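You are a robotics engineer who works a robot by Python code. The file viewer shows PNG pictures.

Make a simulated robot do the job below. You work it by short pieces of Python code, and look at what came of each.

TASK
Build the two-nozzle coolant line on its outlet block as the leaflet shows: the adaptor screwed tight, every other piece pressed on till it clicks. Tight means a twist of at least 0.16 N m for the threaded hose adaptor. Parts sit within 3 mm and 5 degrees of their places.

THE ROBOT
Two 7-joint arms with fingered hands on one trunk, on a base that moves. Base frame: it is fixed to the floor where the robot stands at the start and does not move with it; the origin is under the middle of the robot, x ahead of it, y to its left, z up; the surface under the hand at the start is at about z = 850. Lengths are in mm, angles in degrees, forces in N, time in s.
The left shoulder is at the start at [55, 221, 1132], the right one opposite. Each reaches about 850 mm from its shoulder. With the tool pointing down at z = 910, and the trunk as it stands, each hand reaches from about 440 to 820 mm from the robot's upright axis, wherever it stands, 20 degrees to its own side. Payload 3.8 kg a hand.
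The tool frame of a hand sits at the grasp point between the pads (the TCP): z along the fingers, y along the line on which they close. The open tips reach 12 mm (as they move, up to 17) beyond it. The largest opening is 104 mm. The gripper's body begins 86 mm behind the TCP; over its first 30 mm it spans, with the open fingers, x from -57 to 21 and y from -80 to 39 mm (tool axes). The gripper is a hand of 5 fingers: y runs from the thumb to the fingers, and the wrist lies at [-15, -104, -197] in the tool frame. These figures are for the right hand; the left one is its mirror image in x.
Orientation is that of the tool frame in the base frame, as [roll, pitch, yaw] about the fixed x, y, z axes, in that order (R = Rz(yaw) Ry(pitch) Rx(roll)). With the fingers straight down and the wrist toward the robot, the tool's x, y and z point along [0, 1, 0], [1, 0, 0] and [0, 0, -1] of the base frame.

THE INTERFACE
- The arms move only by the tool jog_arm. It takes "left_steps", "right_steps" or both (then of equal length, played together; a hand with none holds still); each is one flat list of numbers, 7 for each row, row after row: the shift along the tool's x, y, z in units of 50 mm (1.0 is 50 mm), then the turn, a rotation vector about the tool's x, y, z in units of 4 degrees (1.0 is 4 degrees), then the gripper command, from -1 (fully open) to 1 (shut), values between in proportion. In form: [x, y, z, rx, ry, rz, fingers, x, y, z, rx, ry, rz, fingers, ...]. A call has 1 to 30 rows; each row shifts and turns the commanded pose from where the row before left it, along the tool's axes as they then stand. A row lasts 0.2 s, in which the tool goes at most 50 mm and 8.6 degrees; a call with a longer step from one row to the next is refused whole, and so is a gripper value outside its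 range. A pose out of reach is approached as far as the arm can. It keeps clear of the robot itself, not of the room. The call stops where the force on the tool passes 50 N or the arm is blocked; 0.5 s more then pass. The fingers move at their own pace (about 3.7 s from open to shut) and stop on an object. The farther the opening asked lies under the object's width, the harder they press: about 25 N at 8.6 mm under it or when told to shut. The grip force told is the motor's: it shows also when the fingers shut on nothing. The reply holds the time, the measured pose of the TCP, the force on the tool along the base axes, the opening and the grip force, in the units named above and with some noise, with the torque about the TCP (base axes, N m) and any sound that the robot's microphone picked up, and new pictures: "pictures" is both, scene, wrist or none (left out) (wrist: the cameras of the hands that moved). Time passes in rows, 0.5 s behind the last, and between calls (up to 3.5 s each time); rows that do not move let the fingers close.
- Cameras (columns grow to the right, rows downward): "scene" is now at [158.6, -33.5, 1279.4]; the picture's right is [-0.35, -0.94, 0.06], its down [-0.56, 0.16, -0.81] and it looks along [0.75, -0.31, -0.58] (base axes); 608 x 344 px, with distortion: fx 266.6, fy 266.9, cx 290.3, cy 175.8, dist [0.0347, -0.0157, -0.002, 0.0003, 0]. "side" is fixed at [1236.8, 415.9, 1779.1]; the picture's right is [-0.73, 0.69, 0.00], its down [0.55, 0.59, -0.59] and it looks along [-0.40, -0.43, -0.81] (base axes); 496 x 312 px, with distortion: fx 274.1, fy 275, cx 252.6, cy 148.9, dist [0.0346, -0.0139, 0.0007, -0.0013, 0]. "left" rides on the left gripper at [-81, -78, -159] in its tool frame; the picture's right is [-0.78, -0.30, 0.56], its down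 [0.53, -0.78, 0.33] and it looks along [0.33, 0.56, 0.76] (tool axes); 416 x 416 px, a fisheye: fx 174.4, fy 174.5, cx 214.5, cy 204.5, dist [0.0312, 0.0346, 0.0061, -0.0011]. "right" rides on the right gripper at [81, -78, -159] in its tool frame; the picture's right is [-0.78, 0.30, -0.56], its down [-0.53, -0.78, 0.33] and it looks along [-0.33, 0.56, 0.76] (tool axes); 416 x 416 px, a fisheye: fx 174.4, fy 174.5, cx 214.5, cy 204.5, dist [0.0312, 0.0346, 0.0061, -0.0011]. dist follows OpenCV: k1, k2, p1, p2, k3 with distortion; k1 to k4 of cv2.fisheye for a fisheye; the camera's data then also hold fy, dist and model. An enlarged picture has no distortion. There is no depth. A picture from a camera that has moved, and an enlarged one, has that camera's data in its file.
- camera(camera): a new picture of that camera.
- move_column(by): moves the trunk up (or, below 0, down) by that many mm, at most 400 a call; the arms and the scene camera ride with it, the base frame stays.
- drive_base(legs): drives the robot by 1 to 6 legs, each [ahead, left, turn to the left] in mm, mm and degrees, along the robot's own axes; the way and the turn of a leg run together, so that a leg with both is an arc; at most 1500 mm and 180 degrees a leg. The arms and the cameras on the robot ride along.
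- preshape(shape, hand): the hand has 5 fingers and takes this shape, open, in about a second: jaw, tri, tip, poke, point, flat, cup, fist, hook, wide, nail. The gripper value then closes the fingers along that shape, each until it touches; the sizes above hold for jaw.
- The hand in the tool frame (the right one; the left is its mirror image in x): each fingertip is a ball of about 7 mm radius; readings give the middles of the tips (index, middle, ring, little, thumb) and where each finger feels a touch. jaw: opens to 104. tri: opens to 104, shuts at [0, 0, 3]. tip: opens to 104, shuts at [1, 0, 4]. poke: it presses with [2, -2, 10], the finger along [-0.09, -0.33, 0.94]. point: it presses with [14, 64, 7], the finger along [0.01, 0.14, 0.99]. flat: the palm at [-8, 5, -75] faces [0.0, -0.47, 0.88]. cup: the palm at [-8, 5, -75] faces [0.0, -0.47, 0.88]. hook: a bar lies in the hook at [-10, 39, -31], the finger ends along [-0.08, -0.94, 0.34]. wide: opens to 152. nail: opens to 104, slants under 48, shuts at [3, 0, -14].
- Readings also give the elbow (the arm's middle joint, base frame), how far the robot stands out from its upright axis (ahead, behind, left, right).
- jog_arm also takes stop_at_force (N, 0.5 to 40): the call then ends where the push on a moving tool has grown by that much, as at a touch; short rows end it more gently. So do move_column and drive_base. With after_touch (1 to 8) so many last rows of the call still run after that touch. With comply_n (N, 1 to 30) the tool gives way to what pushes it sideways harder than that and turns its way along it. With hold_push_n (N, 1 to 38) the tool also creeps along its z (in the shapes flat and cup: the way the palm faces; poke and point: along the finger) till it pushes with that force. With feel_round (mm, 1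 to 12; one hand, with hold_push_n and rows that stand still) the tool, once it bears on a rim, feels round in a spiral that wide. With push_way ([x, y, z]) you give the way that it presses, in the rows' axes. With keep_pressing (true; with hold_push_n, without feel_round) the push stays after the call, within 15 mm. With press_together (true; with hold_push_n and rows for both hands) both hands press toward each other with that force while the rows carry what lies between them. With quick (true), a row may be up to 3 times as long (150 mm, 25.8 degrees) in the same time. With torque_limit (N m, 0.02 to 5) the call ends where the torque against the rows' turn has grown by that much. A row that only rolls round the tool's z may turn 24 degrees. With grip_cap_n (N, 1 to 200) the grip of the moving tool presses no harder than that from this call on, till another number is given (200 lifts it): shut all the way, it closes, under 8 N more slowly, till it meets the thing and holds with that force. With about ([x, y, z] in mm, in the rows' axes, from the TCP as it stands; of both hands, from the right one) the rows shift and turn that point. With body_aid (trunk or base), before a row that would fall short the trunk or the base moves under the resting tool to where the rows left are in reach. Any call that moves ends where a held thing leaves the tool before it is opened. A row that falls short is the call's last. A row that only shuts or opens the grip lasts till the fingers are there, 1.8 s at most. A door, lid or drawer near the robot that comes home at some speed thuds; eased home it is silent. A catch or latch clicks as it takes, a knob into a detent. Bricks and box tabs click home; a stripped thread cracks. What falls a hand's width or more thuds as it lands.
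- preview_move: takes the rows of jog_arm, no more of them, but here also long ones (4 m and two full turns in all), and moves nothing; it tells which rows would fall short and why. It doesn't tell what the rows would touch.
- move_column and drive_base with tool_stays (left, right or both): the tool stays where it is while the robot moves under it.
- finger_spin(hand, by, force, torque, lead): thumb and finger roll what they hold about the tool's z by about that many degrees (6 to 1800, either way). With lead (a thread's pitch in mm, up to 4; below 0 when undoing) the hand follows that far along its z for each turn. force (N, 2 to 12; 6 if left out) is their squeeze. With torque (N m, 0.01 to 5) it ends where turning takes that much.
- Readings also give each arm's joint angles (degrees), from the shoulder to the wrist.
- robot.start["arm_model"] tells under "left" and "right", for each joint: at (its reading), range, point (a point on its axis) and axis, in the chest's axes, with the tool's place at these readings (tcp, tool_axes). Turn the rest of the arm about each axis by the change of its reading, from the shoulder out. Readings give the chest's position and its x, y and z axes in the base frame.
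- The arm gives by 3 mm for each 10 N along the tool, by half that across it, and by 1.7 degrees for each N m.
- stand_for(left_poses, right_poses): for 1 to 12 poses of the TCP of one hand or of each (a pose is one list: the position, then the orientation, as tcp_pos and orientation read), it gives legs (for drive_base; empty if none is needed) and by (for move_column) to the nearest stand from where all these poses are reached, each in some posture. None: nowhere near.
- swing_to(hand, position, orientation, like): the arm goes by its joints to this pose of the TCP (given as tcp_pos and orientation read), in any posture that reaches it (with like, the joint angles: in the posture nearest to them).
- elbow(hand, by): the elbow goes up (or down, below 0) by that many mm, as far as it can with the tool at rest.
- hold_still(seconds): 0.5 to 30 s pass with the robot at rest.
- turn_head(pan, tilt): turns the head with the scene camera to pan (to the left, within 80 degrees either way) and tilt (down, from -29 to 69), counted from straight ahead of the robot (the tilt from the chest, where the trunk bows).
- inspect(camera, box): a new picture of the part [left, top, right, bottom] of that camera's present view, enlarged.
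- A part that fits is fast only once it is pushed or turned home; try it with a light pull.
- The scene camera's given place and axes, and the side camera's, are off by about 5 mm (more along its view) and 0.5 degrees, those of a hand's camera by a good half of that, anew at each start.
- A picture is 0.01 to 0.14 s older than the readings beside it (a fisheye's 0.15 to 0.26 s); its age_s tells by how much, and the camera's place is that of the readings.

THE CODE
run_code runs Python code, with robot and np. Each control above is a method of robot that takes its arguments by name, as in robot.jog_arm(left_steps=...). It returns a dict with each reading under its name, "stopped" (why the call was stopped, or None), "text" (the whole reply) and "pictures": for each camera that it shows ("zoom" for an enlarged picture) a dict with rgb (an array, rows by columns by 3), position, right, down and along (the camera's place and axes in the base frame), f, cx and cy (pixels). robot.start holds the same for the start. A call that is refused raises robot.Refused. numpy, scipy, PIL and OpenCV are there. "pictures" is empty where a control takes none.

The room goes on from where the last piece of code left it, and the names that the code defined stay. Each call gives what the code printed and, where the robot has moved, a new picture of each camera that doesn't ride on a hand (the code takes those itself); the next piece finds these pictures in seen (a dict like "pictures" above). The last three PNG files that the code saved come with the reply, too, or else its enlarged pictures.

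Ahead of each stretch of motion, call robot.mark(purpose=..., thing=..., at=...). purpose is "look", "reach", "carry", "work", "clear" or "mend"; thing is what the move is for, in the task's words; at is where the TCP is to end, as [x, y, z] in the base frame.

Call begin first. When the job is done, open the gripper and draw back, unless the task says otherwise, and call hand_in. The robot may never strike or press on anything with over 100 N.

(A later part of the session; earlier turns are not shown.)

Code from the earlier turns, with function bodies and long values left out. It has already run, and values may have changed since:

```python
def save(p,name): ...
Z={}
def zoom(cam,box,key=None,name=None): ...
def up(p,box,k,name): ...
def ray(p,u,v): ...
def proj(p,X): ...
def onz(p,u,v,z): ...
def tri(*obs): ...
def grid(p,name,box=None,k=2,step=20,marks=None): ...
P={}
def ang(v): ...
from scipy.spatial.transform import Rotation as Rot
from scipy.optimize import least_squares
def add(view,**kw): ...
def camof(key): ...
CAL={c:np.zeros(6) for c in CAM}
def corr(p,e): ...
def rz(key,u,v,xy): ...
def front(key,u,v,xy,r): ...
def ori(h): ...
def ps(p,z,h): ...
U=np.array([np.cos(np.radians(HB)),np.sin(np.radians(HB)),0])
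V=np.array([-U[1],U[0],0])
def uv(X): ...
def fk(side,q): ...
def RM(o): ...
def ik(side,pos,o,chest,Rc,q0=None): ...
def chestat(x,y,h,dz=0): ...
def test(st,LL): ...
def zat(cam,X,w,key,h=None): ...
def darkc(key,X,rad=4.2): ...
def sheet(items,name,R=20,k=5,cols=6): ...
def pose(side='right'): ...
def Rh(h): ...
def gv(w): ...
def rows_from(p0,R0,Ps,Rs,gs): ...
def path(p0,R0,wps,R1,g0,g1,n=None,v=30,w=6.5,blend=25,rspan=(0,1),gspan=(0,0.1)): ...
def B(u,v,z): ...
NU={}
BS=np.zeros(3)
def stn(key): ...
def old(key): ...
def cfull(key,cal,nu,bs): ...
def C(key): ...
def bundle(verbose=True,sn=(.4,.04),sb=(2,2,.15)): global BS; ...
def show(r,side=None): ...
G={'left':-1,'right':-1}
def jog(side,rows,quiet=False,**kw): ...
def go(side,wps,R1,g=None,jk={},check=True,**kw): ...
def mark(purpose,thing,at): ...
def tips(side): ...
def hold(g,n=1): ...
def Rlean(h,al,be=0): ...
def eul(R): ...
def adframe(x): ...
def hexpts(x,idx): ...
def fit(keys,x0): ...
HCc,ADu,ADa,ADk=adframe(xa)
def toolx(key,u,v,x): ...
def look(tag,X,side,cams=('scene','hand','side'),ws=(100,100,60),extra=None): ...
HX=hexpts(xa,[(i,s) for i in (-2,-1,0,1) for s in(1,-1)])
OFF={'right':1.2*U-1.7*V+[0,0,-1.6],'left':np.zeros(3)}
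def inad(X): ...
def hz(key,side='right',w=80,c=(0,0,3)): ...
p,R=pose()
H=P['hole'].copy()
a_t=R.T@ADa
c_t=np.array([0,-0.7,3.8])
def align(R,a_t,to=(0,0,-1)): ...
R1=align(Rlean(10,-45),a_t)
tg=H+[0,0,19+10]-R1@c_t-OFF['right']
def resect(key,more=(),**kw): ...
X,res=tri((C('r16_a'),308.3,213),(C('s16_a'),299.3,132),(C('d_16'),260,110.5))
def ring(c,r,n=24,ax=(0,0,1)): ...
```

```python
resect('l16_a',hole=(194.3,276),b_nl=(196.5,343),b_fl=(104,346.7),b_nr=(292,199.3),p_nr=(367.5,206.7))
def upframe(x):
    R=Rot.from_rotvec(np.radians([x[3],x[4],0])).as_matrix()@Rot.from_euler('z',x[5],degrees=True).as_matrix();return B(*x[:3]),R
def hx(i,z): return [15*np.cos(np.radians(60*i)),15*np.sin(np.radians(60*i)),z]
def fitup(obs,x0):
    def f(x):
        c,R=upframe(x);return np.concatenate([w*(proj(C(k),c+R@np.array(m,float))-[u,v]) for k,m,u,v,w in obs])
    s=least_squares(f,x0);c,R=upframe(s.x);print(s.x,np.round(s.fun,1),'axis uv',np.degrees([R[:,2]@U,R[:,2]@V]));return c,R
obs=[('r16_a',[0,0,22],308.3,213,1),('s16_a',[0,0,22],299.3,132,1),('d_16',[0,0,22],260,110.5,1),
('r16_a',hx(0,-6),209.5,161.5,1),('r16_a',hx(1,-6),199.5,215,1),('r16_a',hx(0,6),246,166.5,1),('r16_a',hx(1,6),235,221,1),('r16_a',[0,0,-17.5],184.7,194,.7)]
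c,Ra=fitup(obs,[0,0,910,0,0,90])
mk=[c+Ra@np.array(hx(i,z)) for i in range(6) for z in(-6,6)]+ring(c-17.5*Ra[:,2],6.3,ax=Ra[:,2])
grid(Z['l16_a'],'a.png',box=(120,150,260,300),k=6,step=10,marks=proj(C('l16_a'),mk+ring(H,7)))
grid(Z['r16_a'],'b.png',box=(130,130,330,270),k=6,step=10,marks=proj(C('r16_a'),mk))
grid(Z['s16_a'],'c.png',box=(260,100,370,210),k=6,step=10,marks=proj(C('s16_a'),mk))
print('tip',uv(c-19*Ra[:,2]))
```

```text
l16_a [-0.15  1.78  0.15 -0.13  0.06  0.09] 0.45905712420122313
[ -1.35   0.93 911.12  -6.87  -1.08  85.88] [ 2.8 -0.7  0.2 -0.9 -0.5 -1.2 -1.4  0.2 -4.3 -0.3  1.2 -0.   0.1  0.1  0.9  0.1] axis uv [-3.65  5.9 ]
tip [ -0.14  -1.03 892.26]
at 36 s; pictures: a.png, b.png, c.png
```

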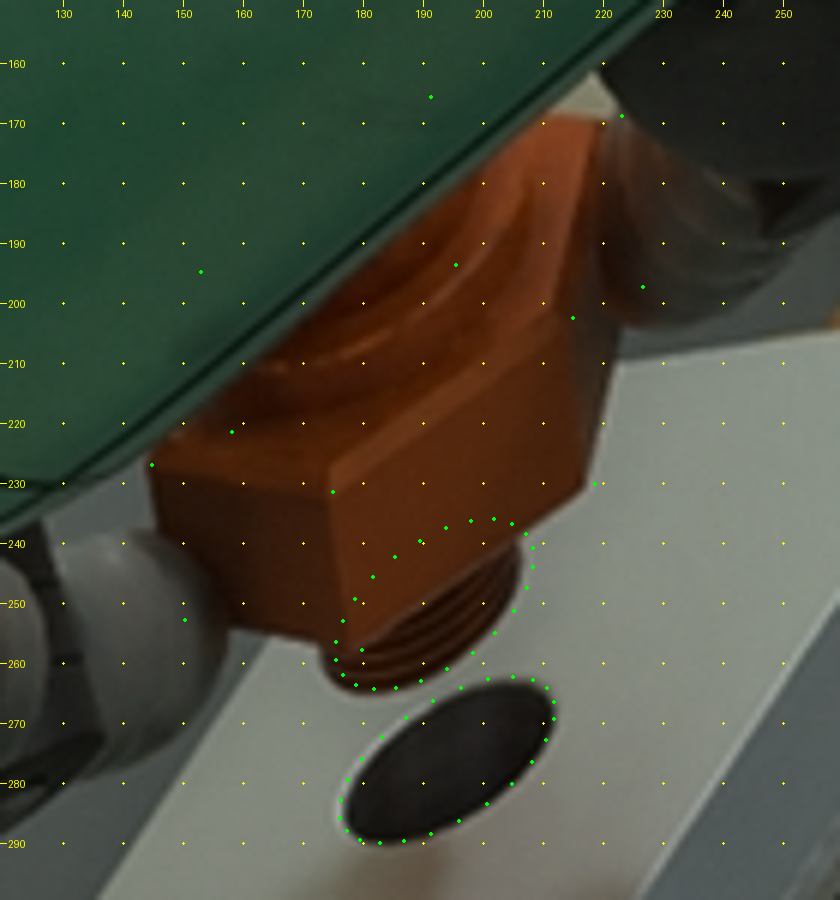

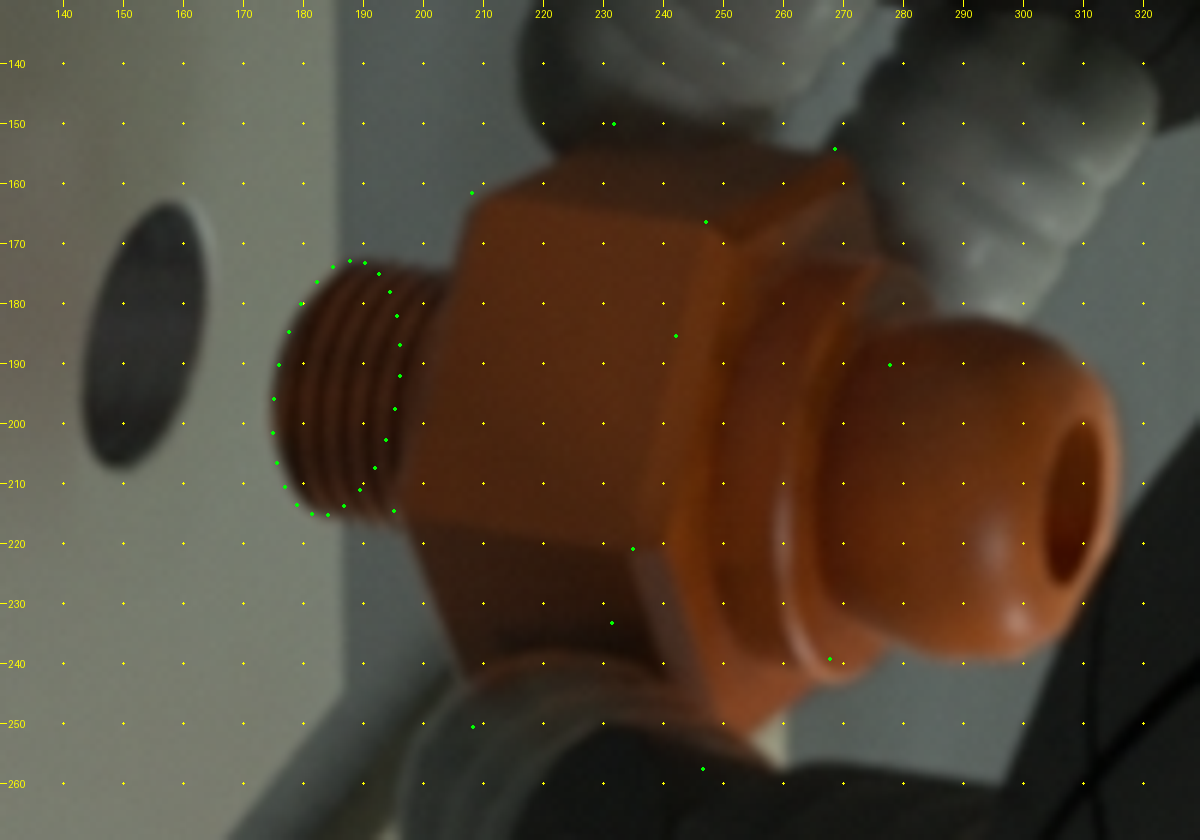

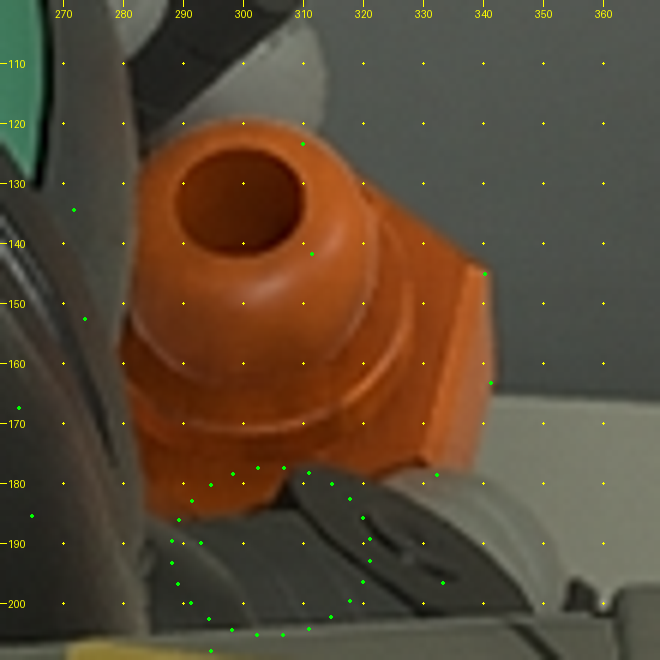

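```python
def carry(side,pt,ax,to,yaw=0,**kw):
    # pt, ax: held part's point and up axis as seen; to: where the point shall go
    p,R=pose(side);ax=np.array(ax,float);ax/=np.linalg.norm(ax);w=np.cross(ax,[0,0,1.])
    dR=Rot.from_euler('z',yaw,degrees=True).as_matrix()@Rot.from_rotvec(w).as_matrix()
    return go(side,[np.array(to)+dR@(p-pt)],dR@R,**kw)
tip=c-19*Ra[:,2]+0.3*U
carry('right',tip,Ra[:,2],H+[0,0,2],n=5)
look(17,H+[0,0,18],'right',cams=('scene','hand','left'),ws=(100,90,45))
```

```text
t: 37.1
right_tcp_pos: [602.0, -165.5, 909.6]
right_orientation: [179.2, 38.0, 99.7]
right_ft_force: [0.5, 0.1, 0.3]
right_wrist_torque: [0.0, -0.02, -0.01]
right_finger_gap: 21.3
right_gripper_force: 4.0
right_fingertips: [[9.0, 16.3, 4.3], [-8.8, 16.9, 4.2], [-25.6, -5.5, -63.1], [-36.5, -6.4, -68.7], [0.6, -20.0, 3.6]]
right_touch: [[8.0, 12.0, 5.0], [-4.4, 12.5, 1.7], -, -, [0.4, -14.0, 1.6]]
right_joint angles: [59.7, 34.9, -88.7, 112.6, 7.6, -92.6, 47.3]
right_elbow: [339.7, -370.3, 1120.2]
right joints allow a turn about the tool's z of: [40.0, -220.0]
chest position: [150.2, 32.5, 1260.8]
at 37 s; pictures: scene, side, a.png, b.png, c.png
```

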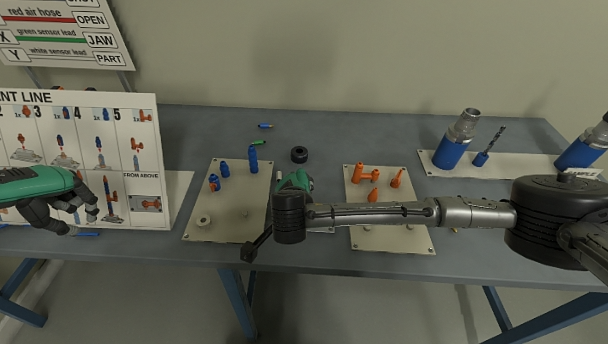

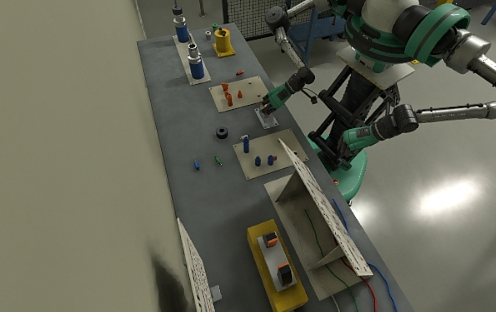

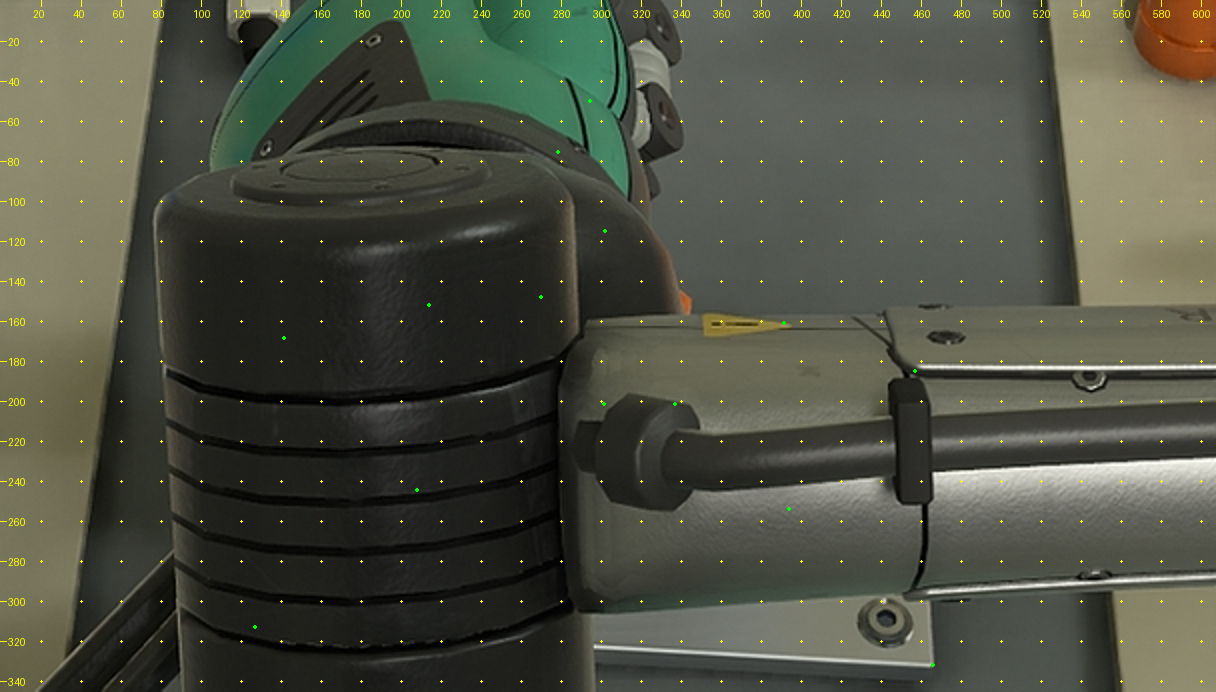

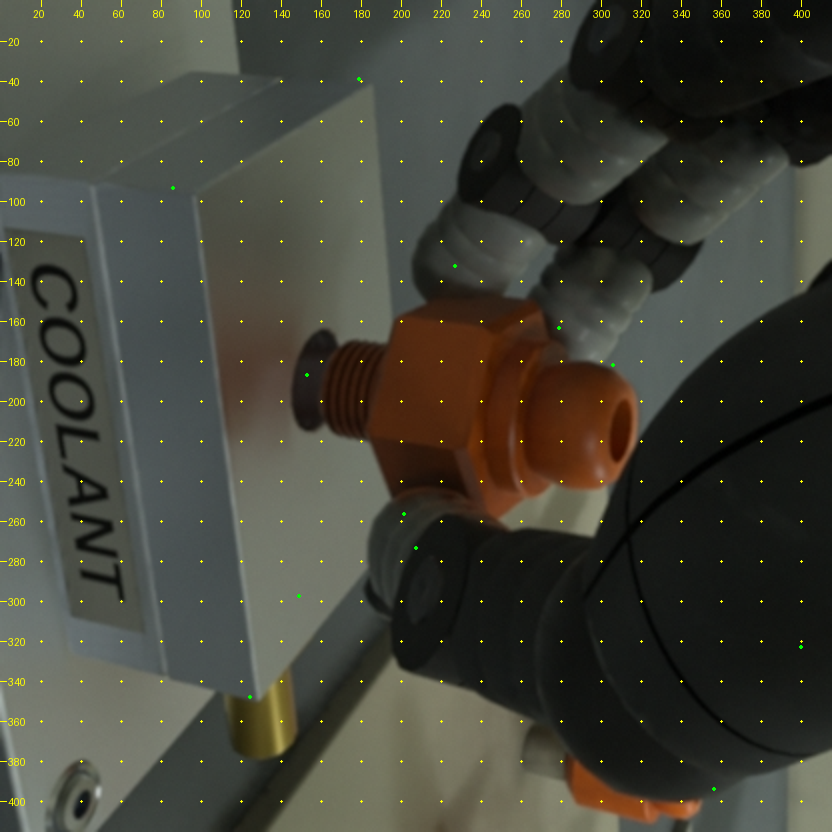

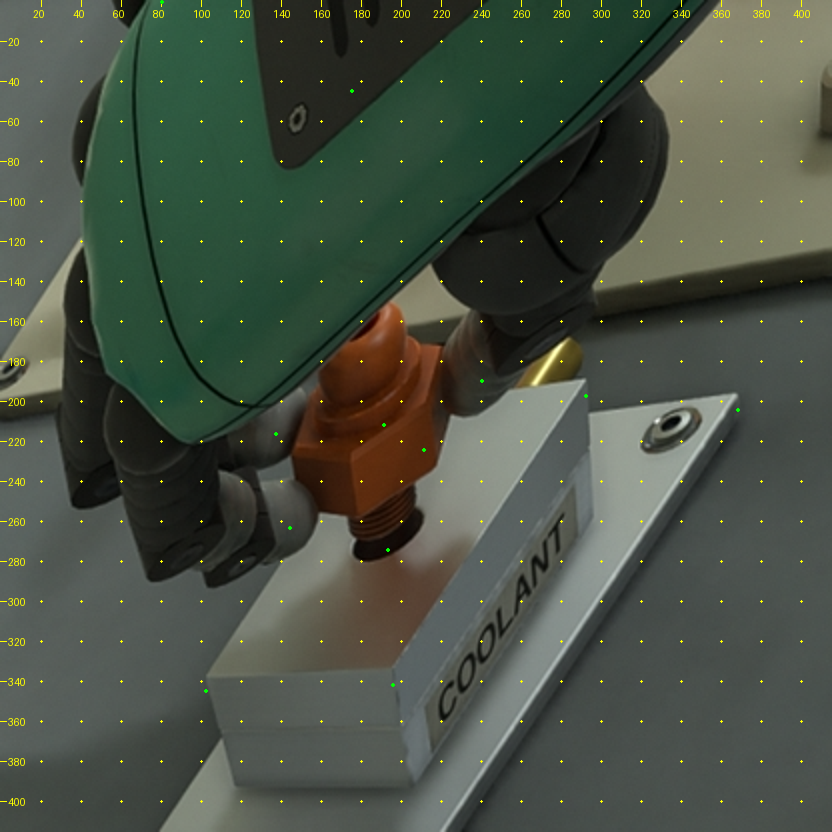

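```python
def steps(side,ds,g=None):
    p,R=pose(side);g=G[side] if g is None else g;out=[]
    for d in ds: out+=list(R.T@np.array(d,float)/50)+[0,0,0,g]
    return out
jog('right',steps('right',[-0.7*U+0.7*V+[0,0,-0.5]]+[[0,0,-1.2]]*8),stop_at_force=3)
look(18,H+[0,0,18],'right',cams=('side','hand','left'),ws=(45,90,45))
```

```text
t: 39.4
right_tcp_pos: [601.5, -163.3, 903.8]
right_orientation: [179.4, 38.1, 99.9]
right_ft_force: [0.4, -0.2, 3.0]
right_wrist_torque: [-0.02, -0.03, -0.05]
right_finger_gap: 20.6
right_gripper_force: 5.3
right_fingertips: [[9.0, 16.3, 4.3], [-8.8, 16.9, 4.2], [-25.3, -5.3, -63.8], [-37.7, -6.7, -69.0], [-0.9, -19.5, 2.6]]
right_touch: [[10.0, 14.2, 8.6], [-6.3, 12.9, 2.3], -, -, [0.2, -13.7, 2.8]]
right_joint angles: [59.1, 34.5, -89.1, 111.8, 6.8, -92.1, 47.8]
right_elbow: [337.4, -367.9, 1117.7]
right joints allow a turn about the tool's z of: [90.0, -220.0]
chest position: [149.9, 32.6, 1260.8]
stopped in row 9 (right hand): the force on the tool changed by as much as was asked; the commanded pose now lies on the row's line, as far along as the tool got
STOPPED stopped in row 9 (right hand): the force on the tool changed by as much as was asked; the commanded pose now lies on the row's line, as far along as the tool got
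at 39 s; pictures: scene, side, a.png, b.png, c.png
```

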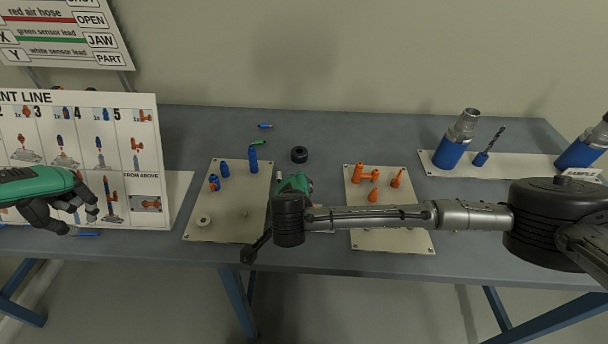

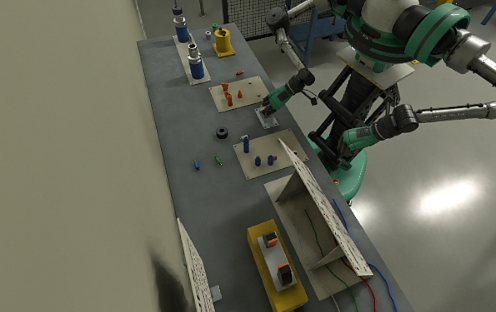

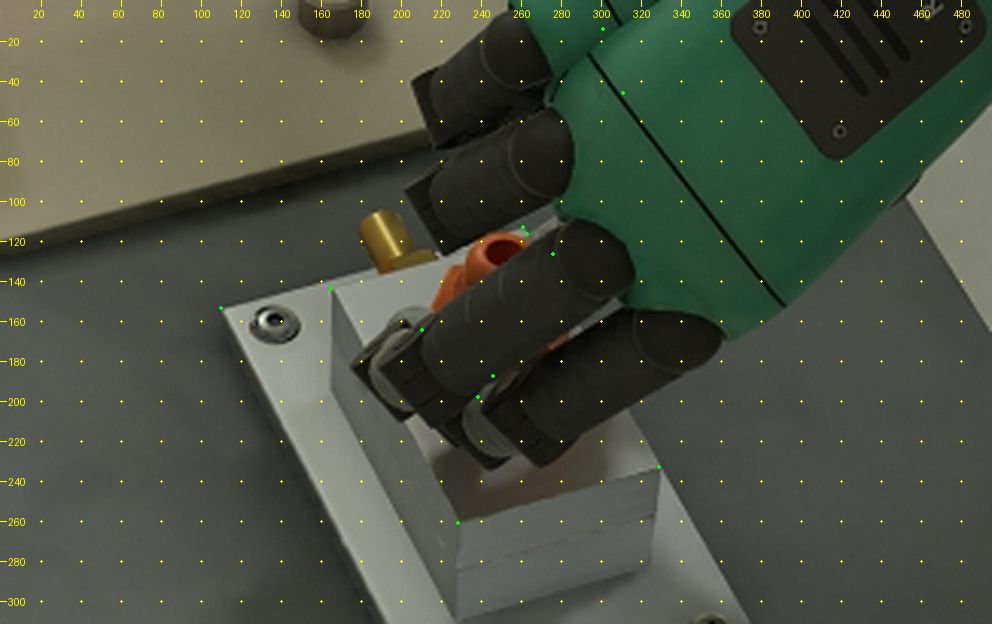

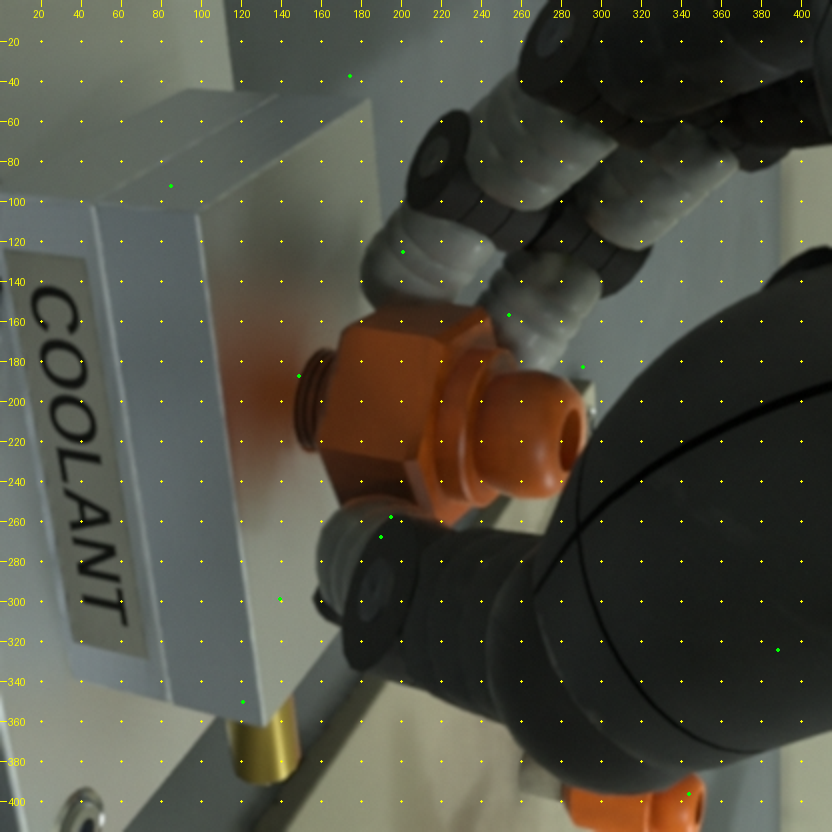

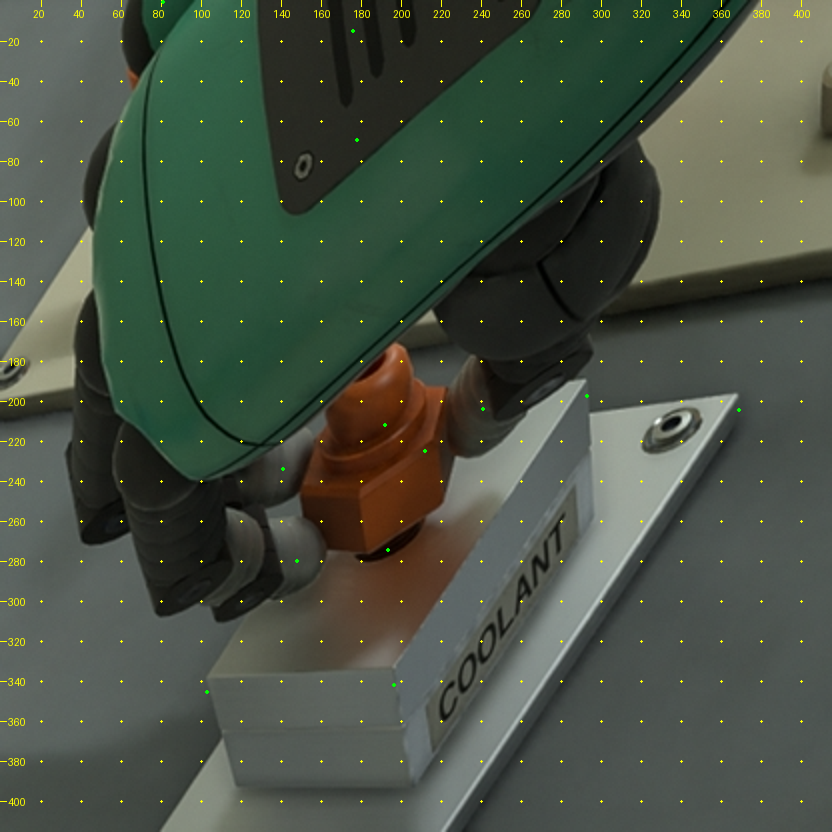

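```python
jog('right',steps('right',[[0,0,0.4]]*2,g=gv(42))+hold(gv(42),2))
look(19,H+[0,0,18],'right',cams=('side','hand','left'),ws=(45,90,45))
```

```text
t: 41.4
right_tcp_pos: [602.1, -163.2, 904.3]
right_orientation: [179.4, 38.1, 99.9]
right_ft_force: [0.0, -0.1, 0.1]
right_mean force: [0.07, -0.3, 0.36]
right_wrist_torque: [0.02, -0.01, -0.01]
right_finger_gap: 41.2
right_gripper_force: 0.1
right_fingertips: [[8.9, 28.1, 3.7], [-7.7, 27.7, 3.6], [-25.1, -6.5, -53.8], [-36.6, -9.1, -61.6], [0.4, -29.1, 3.4]]
right_joint angles: [59.1, 34.5, -89.0, 111.9, 6.9, -92.2, 47.6]
right_elbow: [337.4, -366.9, 1115.7]
right joints allow a turn about the tool's z of: [90.0, -220.0]
chest position: [150.2, 32.6, 1260.8]
at 41 s; pictures: scene, side, a.png, b.png, c.png
```

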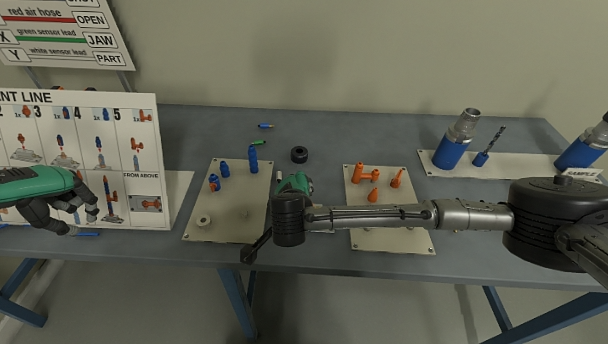

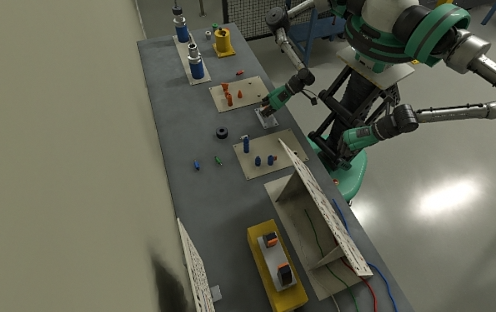

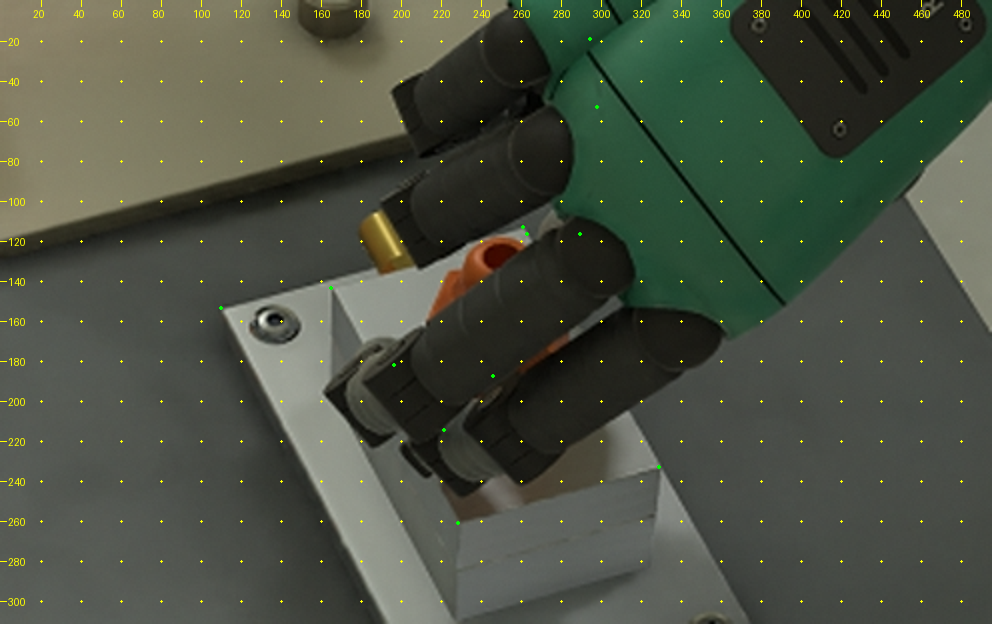

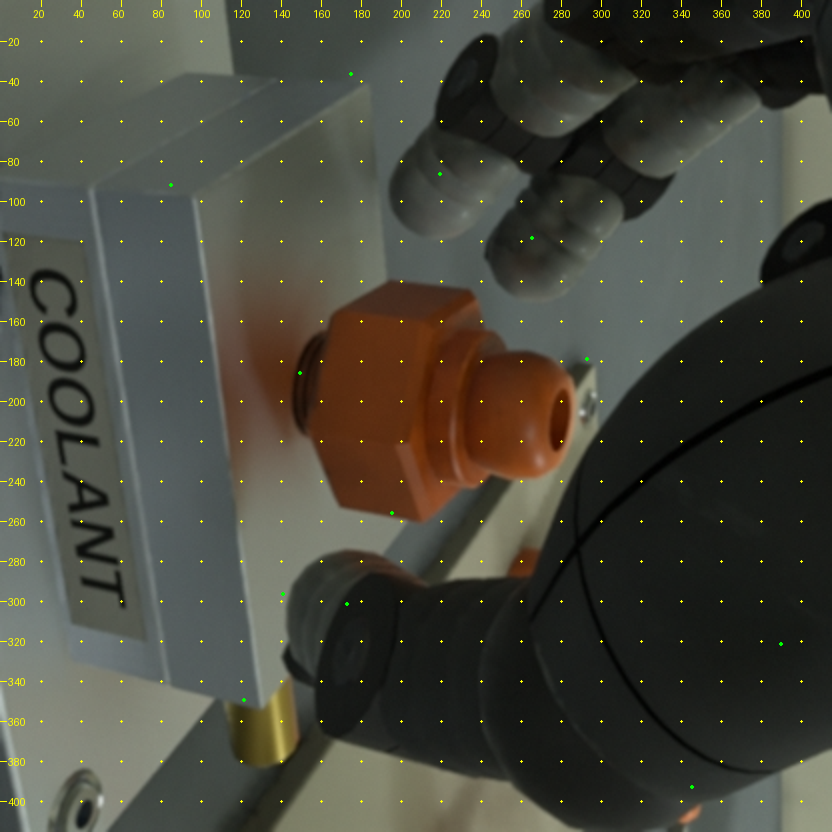

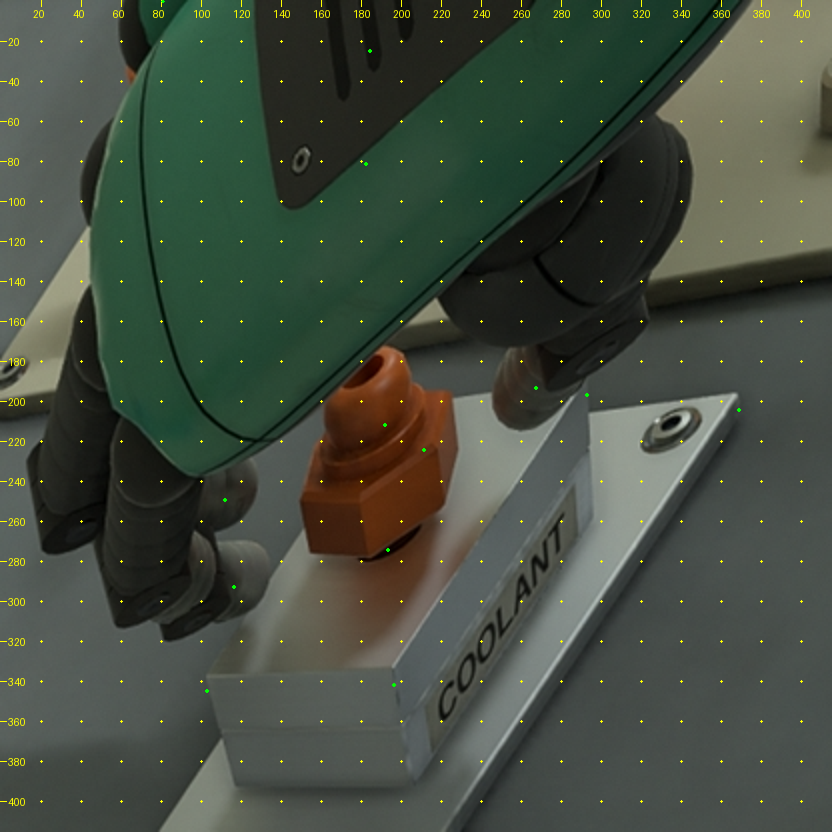

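```python
p,R=pose()
mark('reach','threaded hose adaptor',[H[0],H[1],902])
go('right',[H+[0,0,55]-OFF['right']],Rh(30),n=9)
show(robot.preshape(shape='tip',hand='right'),'right');G['right']=-1
look(20,H+[0,0,30],'right',cams=('scene','hand','left'),ws=(100,110,45))
```

```text
t: 43.5
right_tcp_pos: [601.2, -164.5, 939.1]
right_orientation: [179.9, 0.0, 119.9]
right_ft_force: [0.3, -0.3, 0.6]
right_wrist_torque: [0.02, -0.01, -0.01]
right_finger_gap: 41.2
right_gripper_force: 0.1
right_fingertips: [[8.9, 28.1, 3.7], [-8.7, 27.9, 4.5], [-25.1, -6.5, -53.8], [-36.6, -9.1, -61.6], [0.4, -29.1, 3.4]]
right_joint angles: [60.1, 56.4, -74.0, 113.9, 57.2, -51.2, 20.5]
right_elbow: [270.9, -445.6, 1166.2]
right joints allow a turn about the tool's z of: [150.0, -180.0]
chest position: [150.2, 32.5, 1260.8]
t: 44.4
right_tcp_pos: [601.1, -164.5, 938.9]
right_orientation: [179.9, 0.1, 119.7]
right_ft_force: [-0.6, 0.0, -0.1]
right_wrist_torque: [0.03, 0.0, -0.02]
right_finger_gap: 96.2
right_gripper_force: 0.1
right_fingertips: [[1.3, 58.4, 3.0], [-9.8, -3.5, -43.7], [-25.1, -6.5, -53.8], [-36.6, -9.1, -61.6], [0.2, -57.6, 2.4]]
right_joint angles: [60.1, 56.4, -74.1, 113.9, 57.1, -51.3, 20.6]
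right_elbow: [271.4, -442.3, 1169.4]
chest position: [150.2, 32.5, 1260.8]
at 45 s; pictures: scene, side, a.png, b.png, c.png
```

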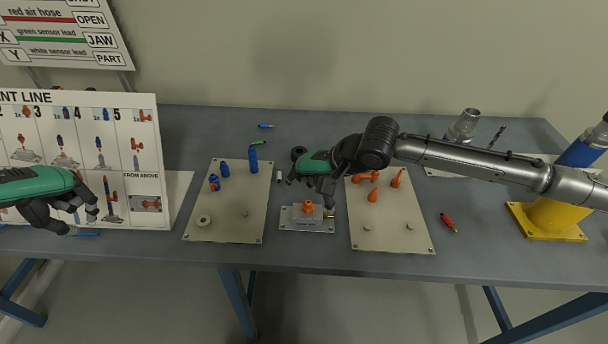

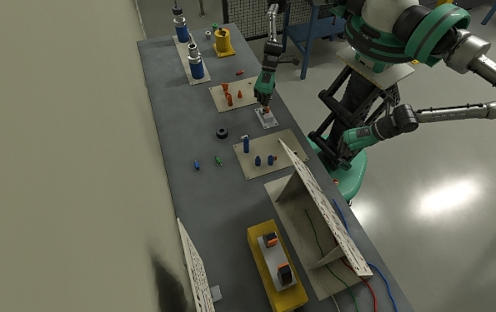

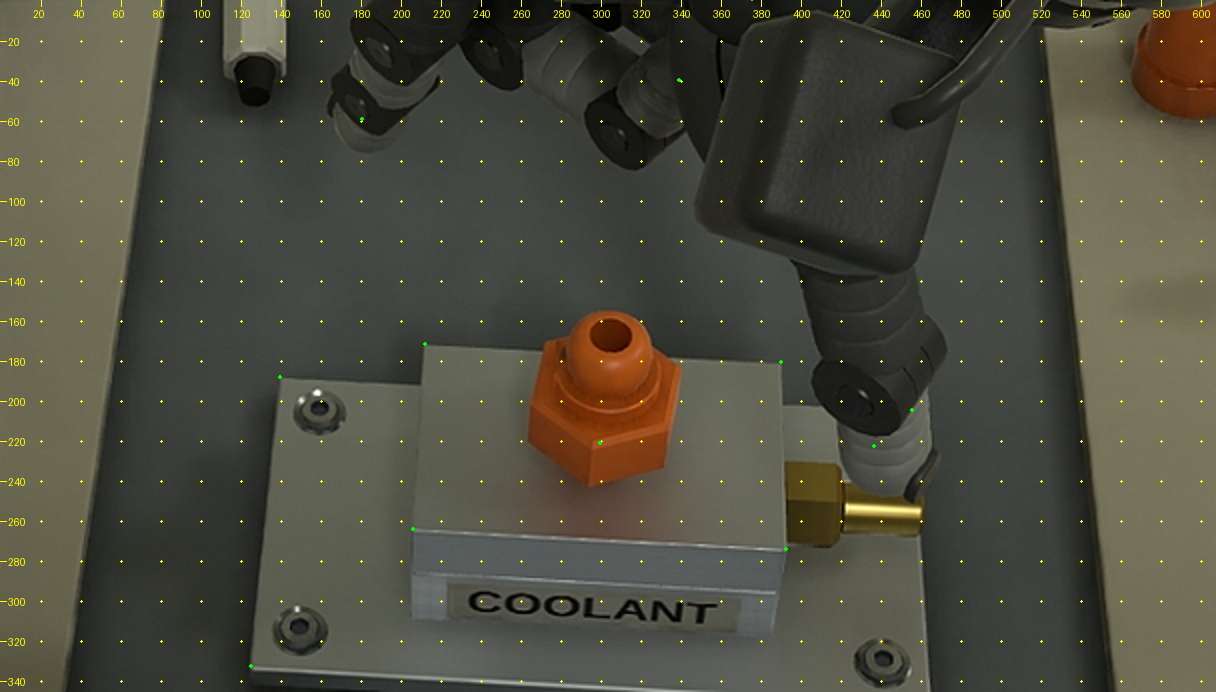

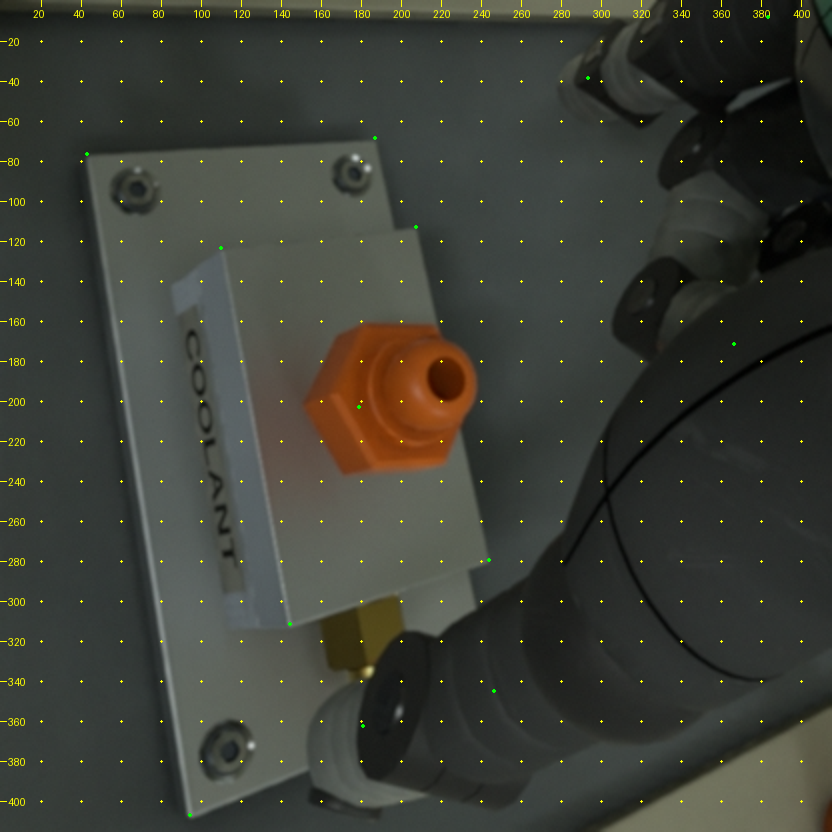

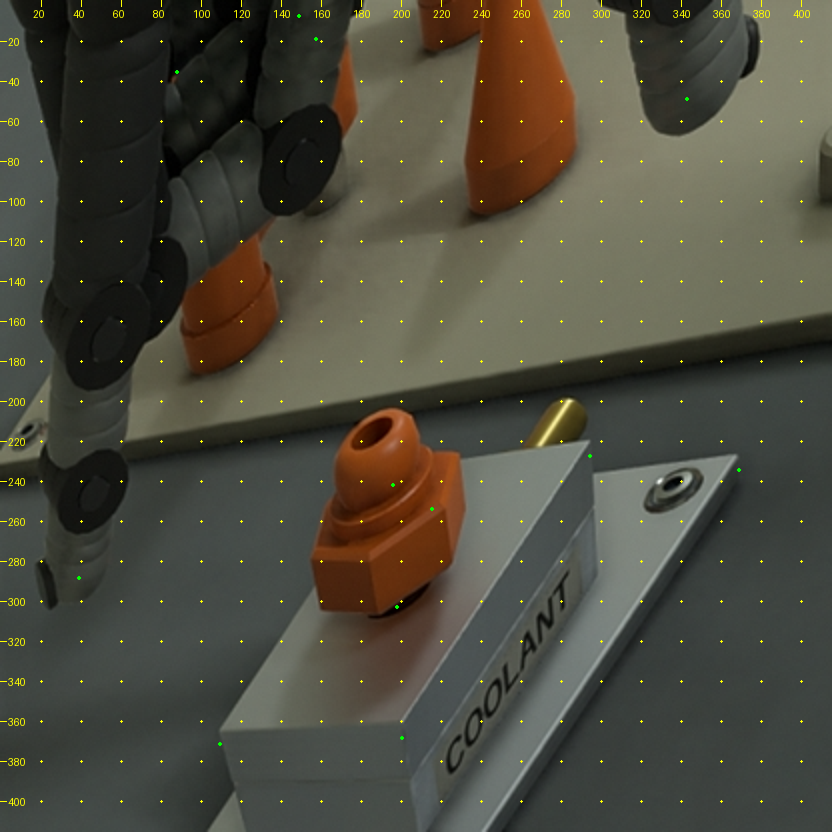

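```python
resect('l20_a',b_nl=(200,360),b_fl=(109,364),b_nr=(294,219),p_nr=(368.3,226.3))
resect('r20_a',b_nl=(109.7,124),b_fl=(207.3,113.3),b_nr=(144.5,312),b_fr=(243.7,279.7),p_nr=(94.3,407.3),p_nl=(42.7,76.7),p_fl=(187,69.3))
X,res=tri((C('r20_a'),222.7,189),(C('s20_a'),305,166.7),(C('l20_a'),187.3,215.7));print('top',uv(X),res)
tg=np.array([H[0],H[1],X[2]-21+3.3])-OFF['right']
go('right',[tg],Rh(30),g=gv(40),n=10)
print(uv(tg),uv(pose()[0]))
look(21,H+[0,0,18],'right',cams=('scene','hand','left'),ws=(100,90,45))
```

```text
l20_a [-0.16  2.02  0.22 -0.12  0.06  0.08] 0.4982070519986337
r20_a [ 0.09 -0.14 -0.04  0.   -0.   -0.  ] 0.3761373323556114
top [ -0.3   -0.22 916.92] [0.3792563922193399, 0.23799629367629635, 0.5487752009791653]
t: 47.0
right_tcp_pos: [602.2, -164.9, 901.4]
right_orientation: [180.0, 0.1, 120.2]
right_ft_force: [-0.9, 0.3, -0.6]
right_wrist_torque: [0.01, 0.02, 0.01]
right_finger_gap: 41.3
right_gripper_force: 0.1
right_fingertips: [[-0.2, 27.5, 3.8], [-9.3, -4.1, -47.0], [-25.1, -6.5, -53.8], [-36.6, -9.1, -61.6], [-0.1, -28.5, 2.6]]
right_joint angles: [58.3, 54.8, -77.4, 110.2, 54.1, -46.6, 20.4]
right_elbow: [274.1, -438.6, 1158.0]
right joints allow a turn about the tool's z of: [150.0, -180.0]
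chest position: [150.2, 32.5, 1260.8]
[ -1.2    1.7  900.82] [ -0.29   1.03 901.4 ]
at 47 s; pictures: scene, side, a.png, b.png, c.png
```

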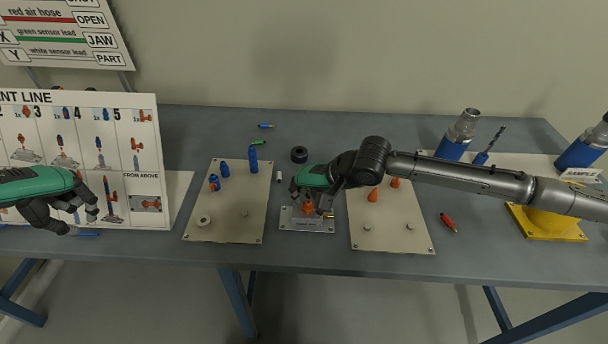

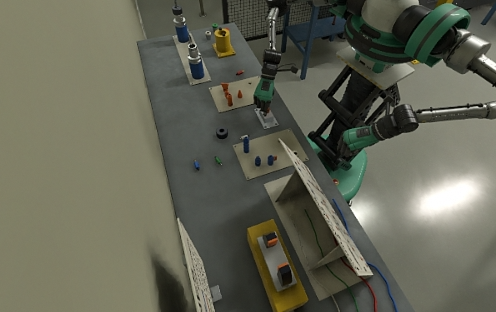

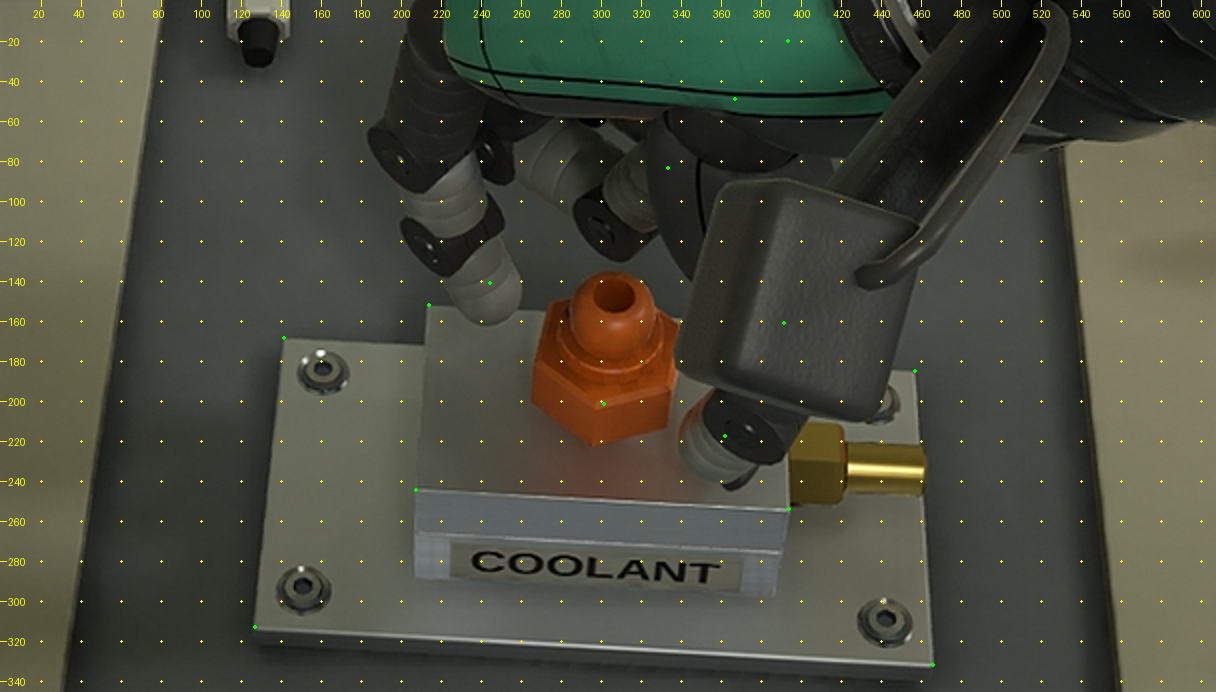

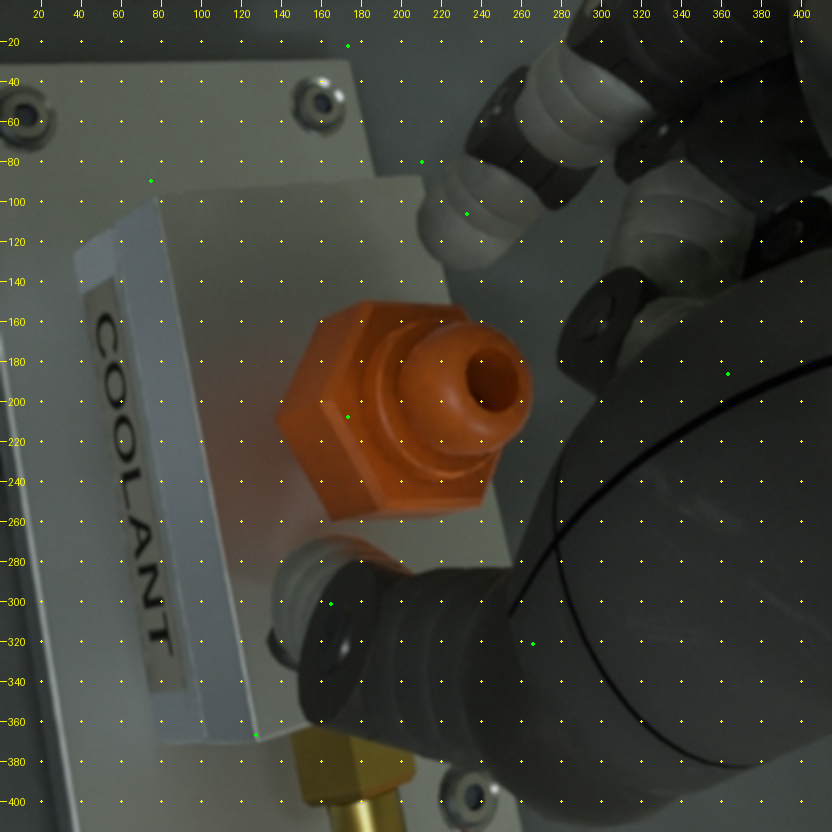

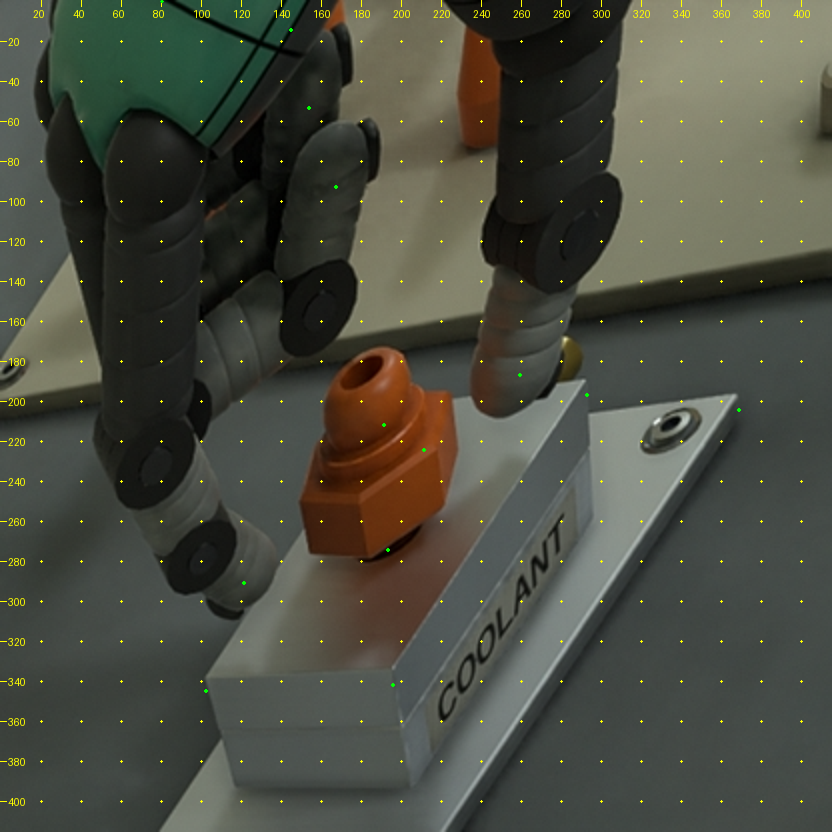

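```python
mark('work','threaded hose adaptor',[H[0],H[1],897])
r=show(robot.finger_spin(hand='right',by=400,force=6,torque=0.22,lead=1.0),'right')
look(22,H+[0,0,18],'right',cams=('scene','hand','left'),ws=(100,90,45))
```

```text
t: 72.5
right_tcp_pos: [601.3, -164.6, 900.4]
right_orientation: [180.0, 0.1, 120.2]
right_ft_force: [0.5, 0.5, 1.1]
right_mean force: [0.27, 0.05, 0.09]
right_wrist_torque: [0.01, 0.01, 0.03]
right_finger_gap: 24.6
right_gripper_force: 0.1
right_fingertips: [[8.2, 18.5, 3.8], [-8.6, -1.9, -51.0], [-25.0, -6.6, -59.4], [-35.9, -7.1, -65.5], [-7.9, -21.9, 3.3]]
right_joint angles: [58.1, 54.8, -77.5, 110.1, 53.9, -46.5, 20.4]
right_elbow: [274.1, -438.6, 1158.0]
chest position: [150.1, 32.6, 1260.8]
fingers rolled: 399.0
strokes: 11
at 73 s; pictures: scene, side, a.png, b.png, c.png
```

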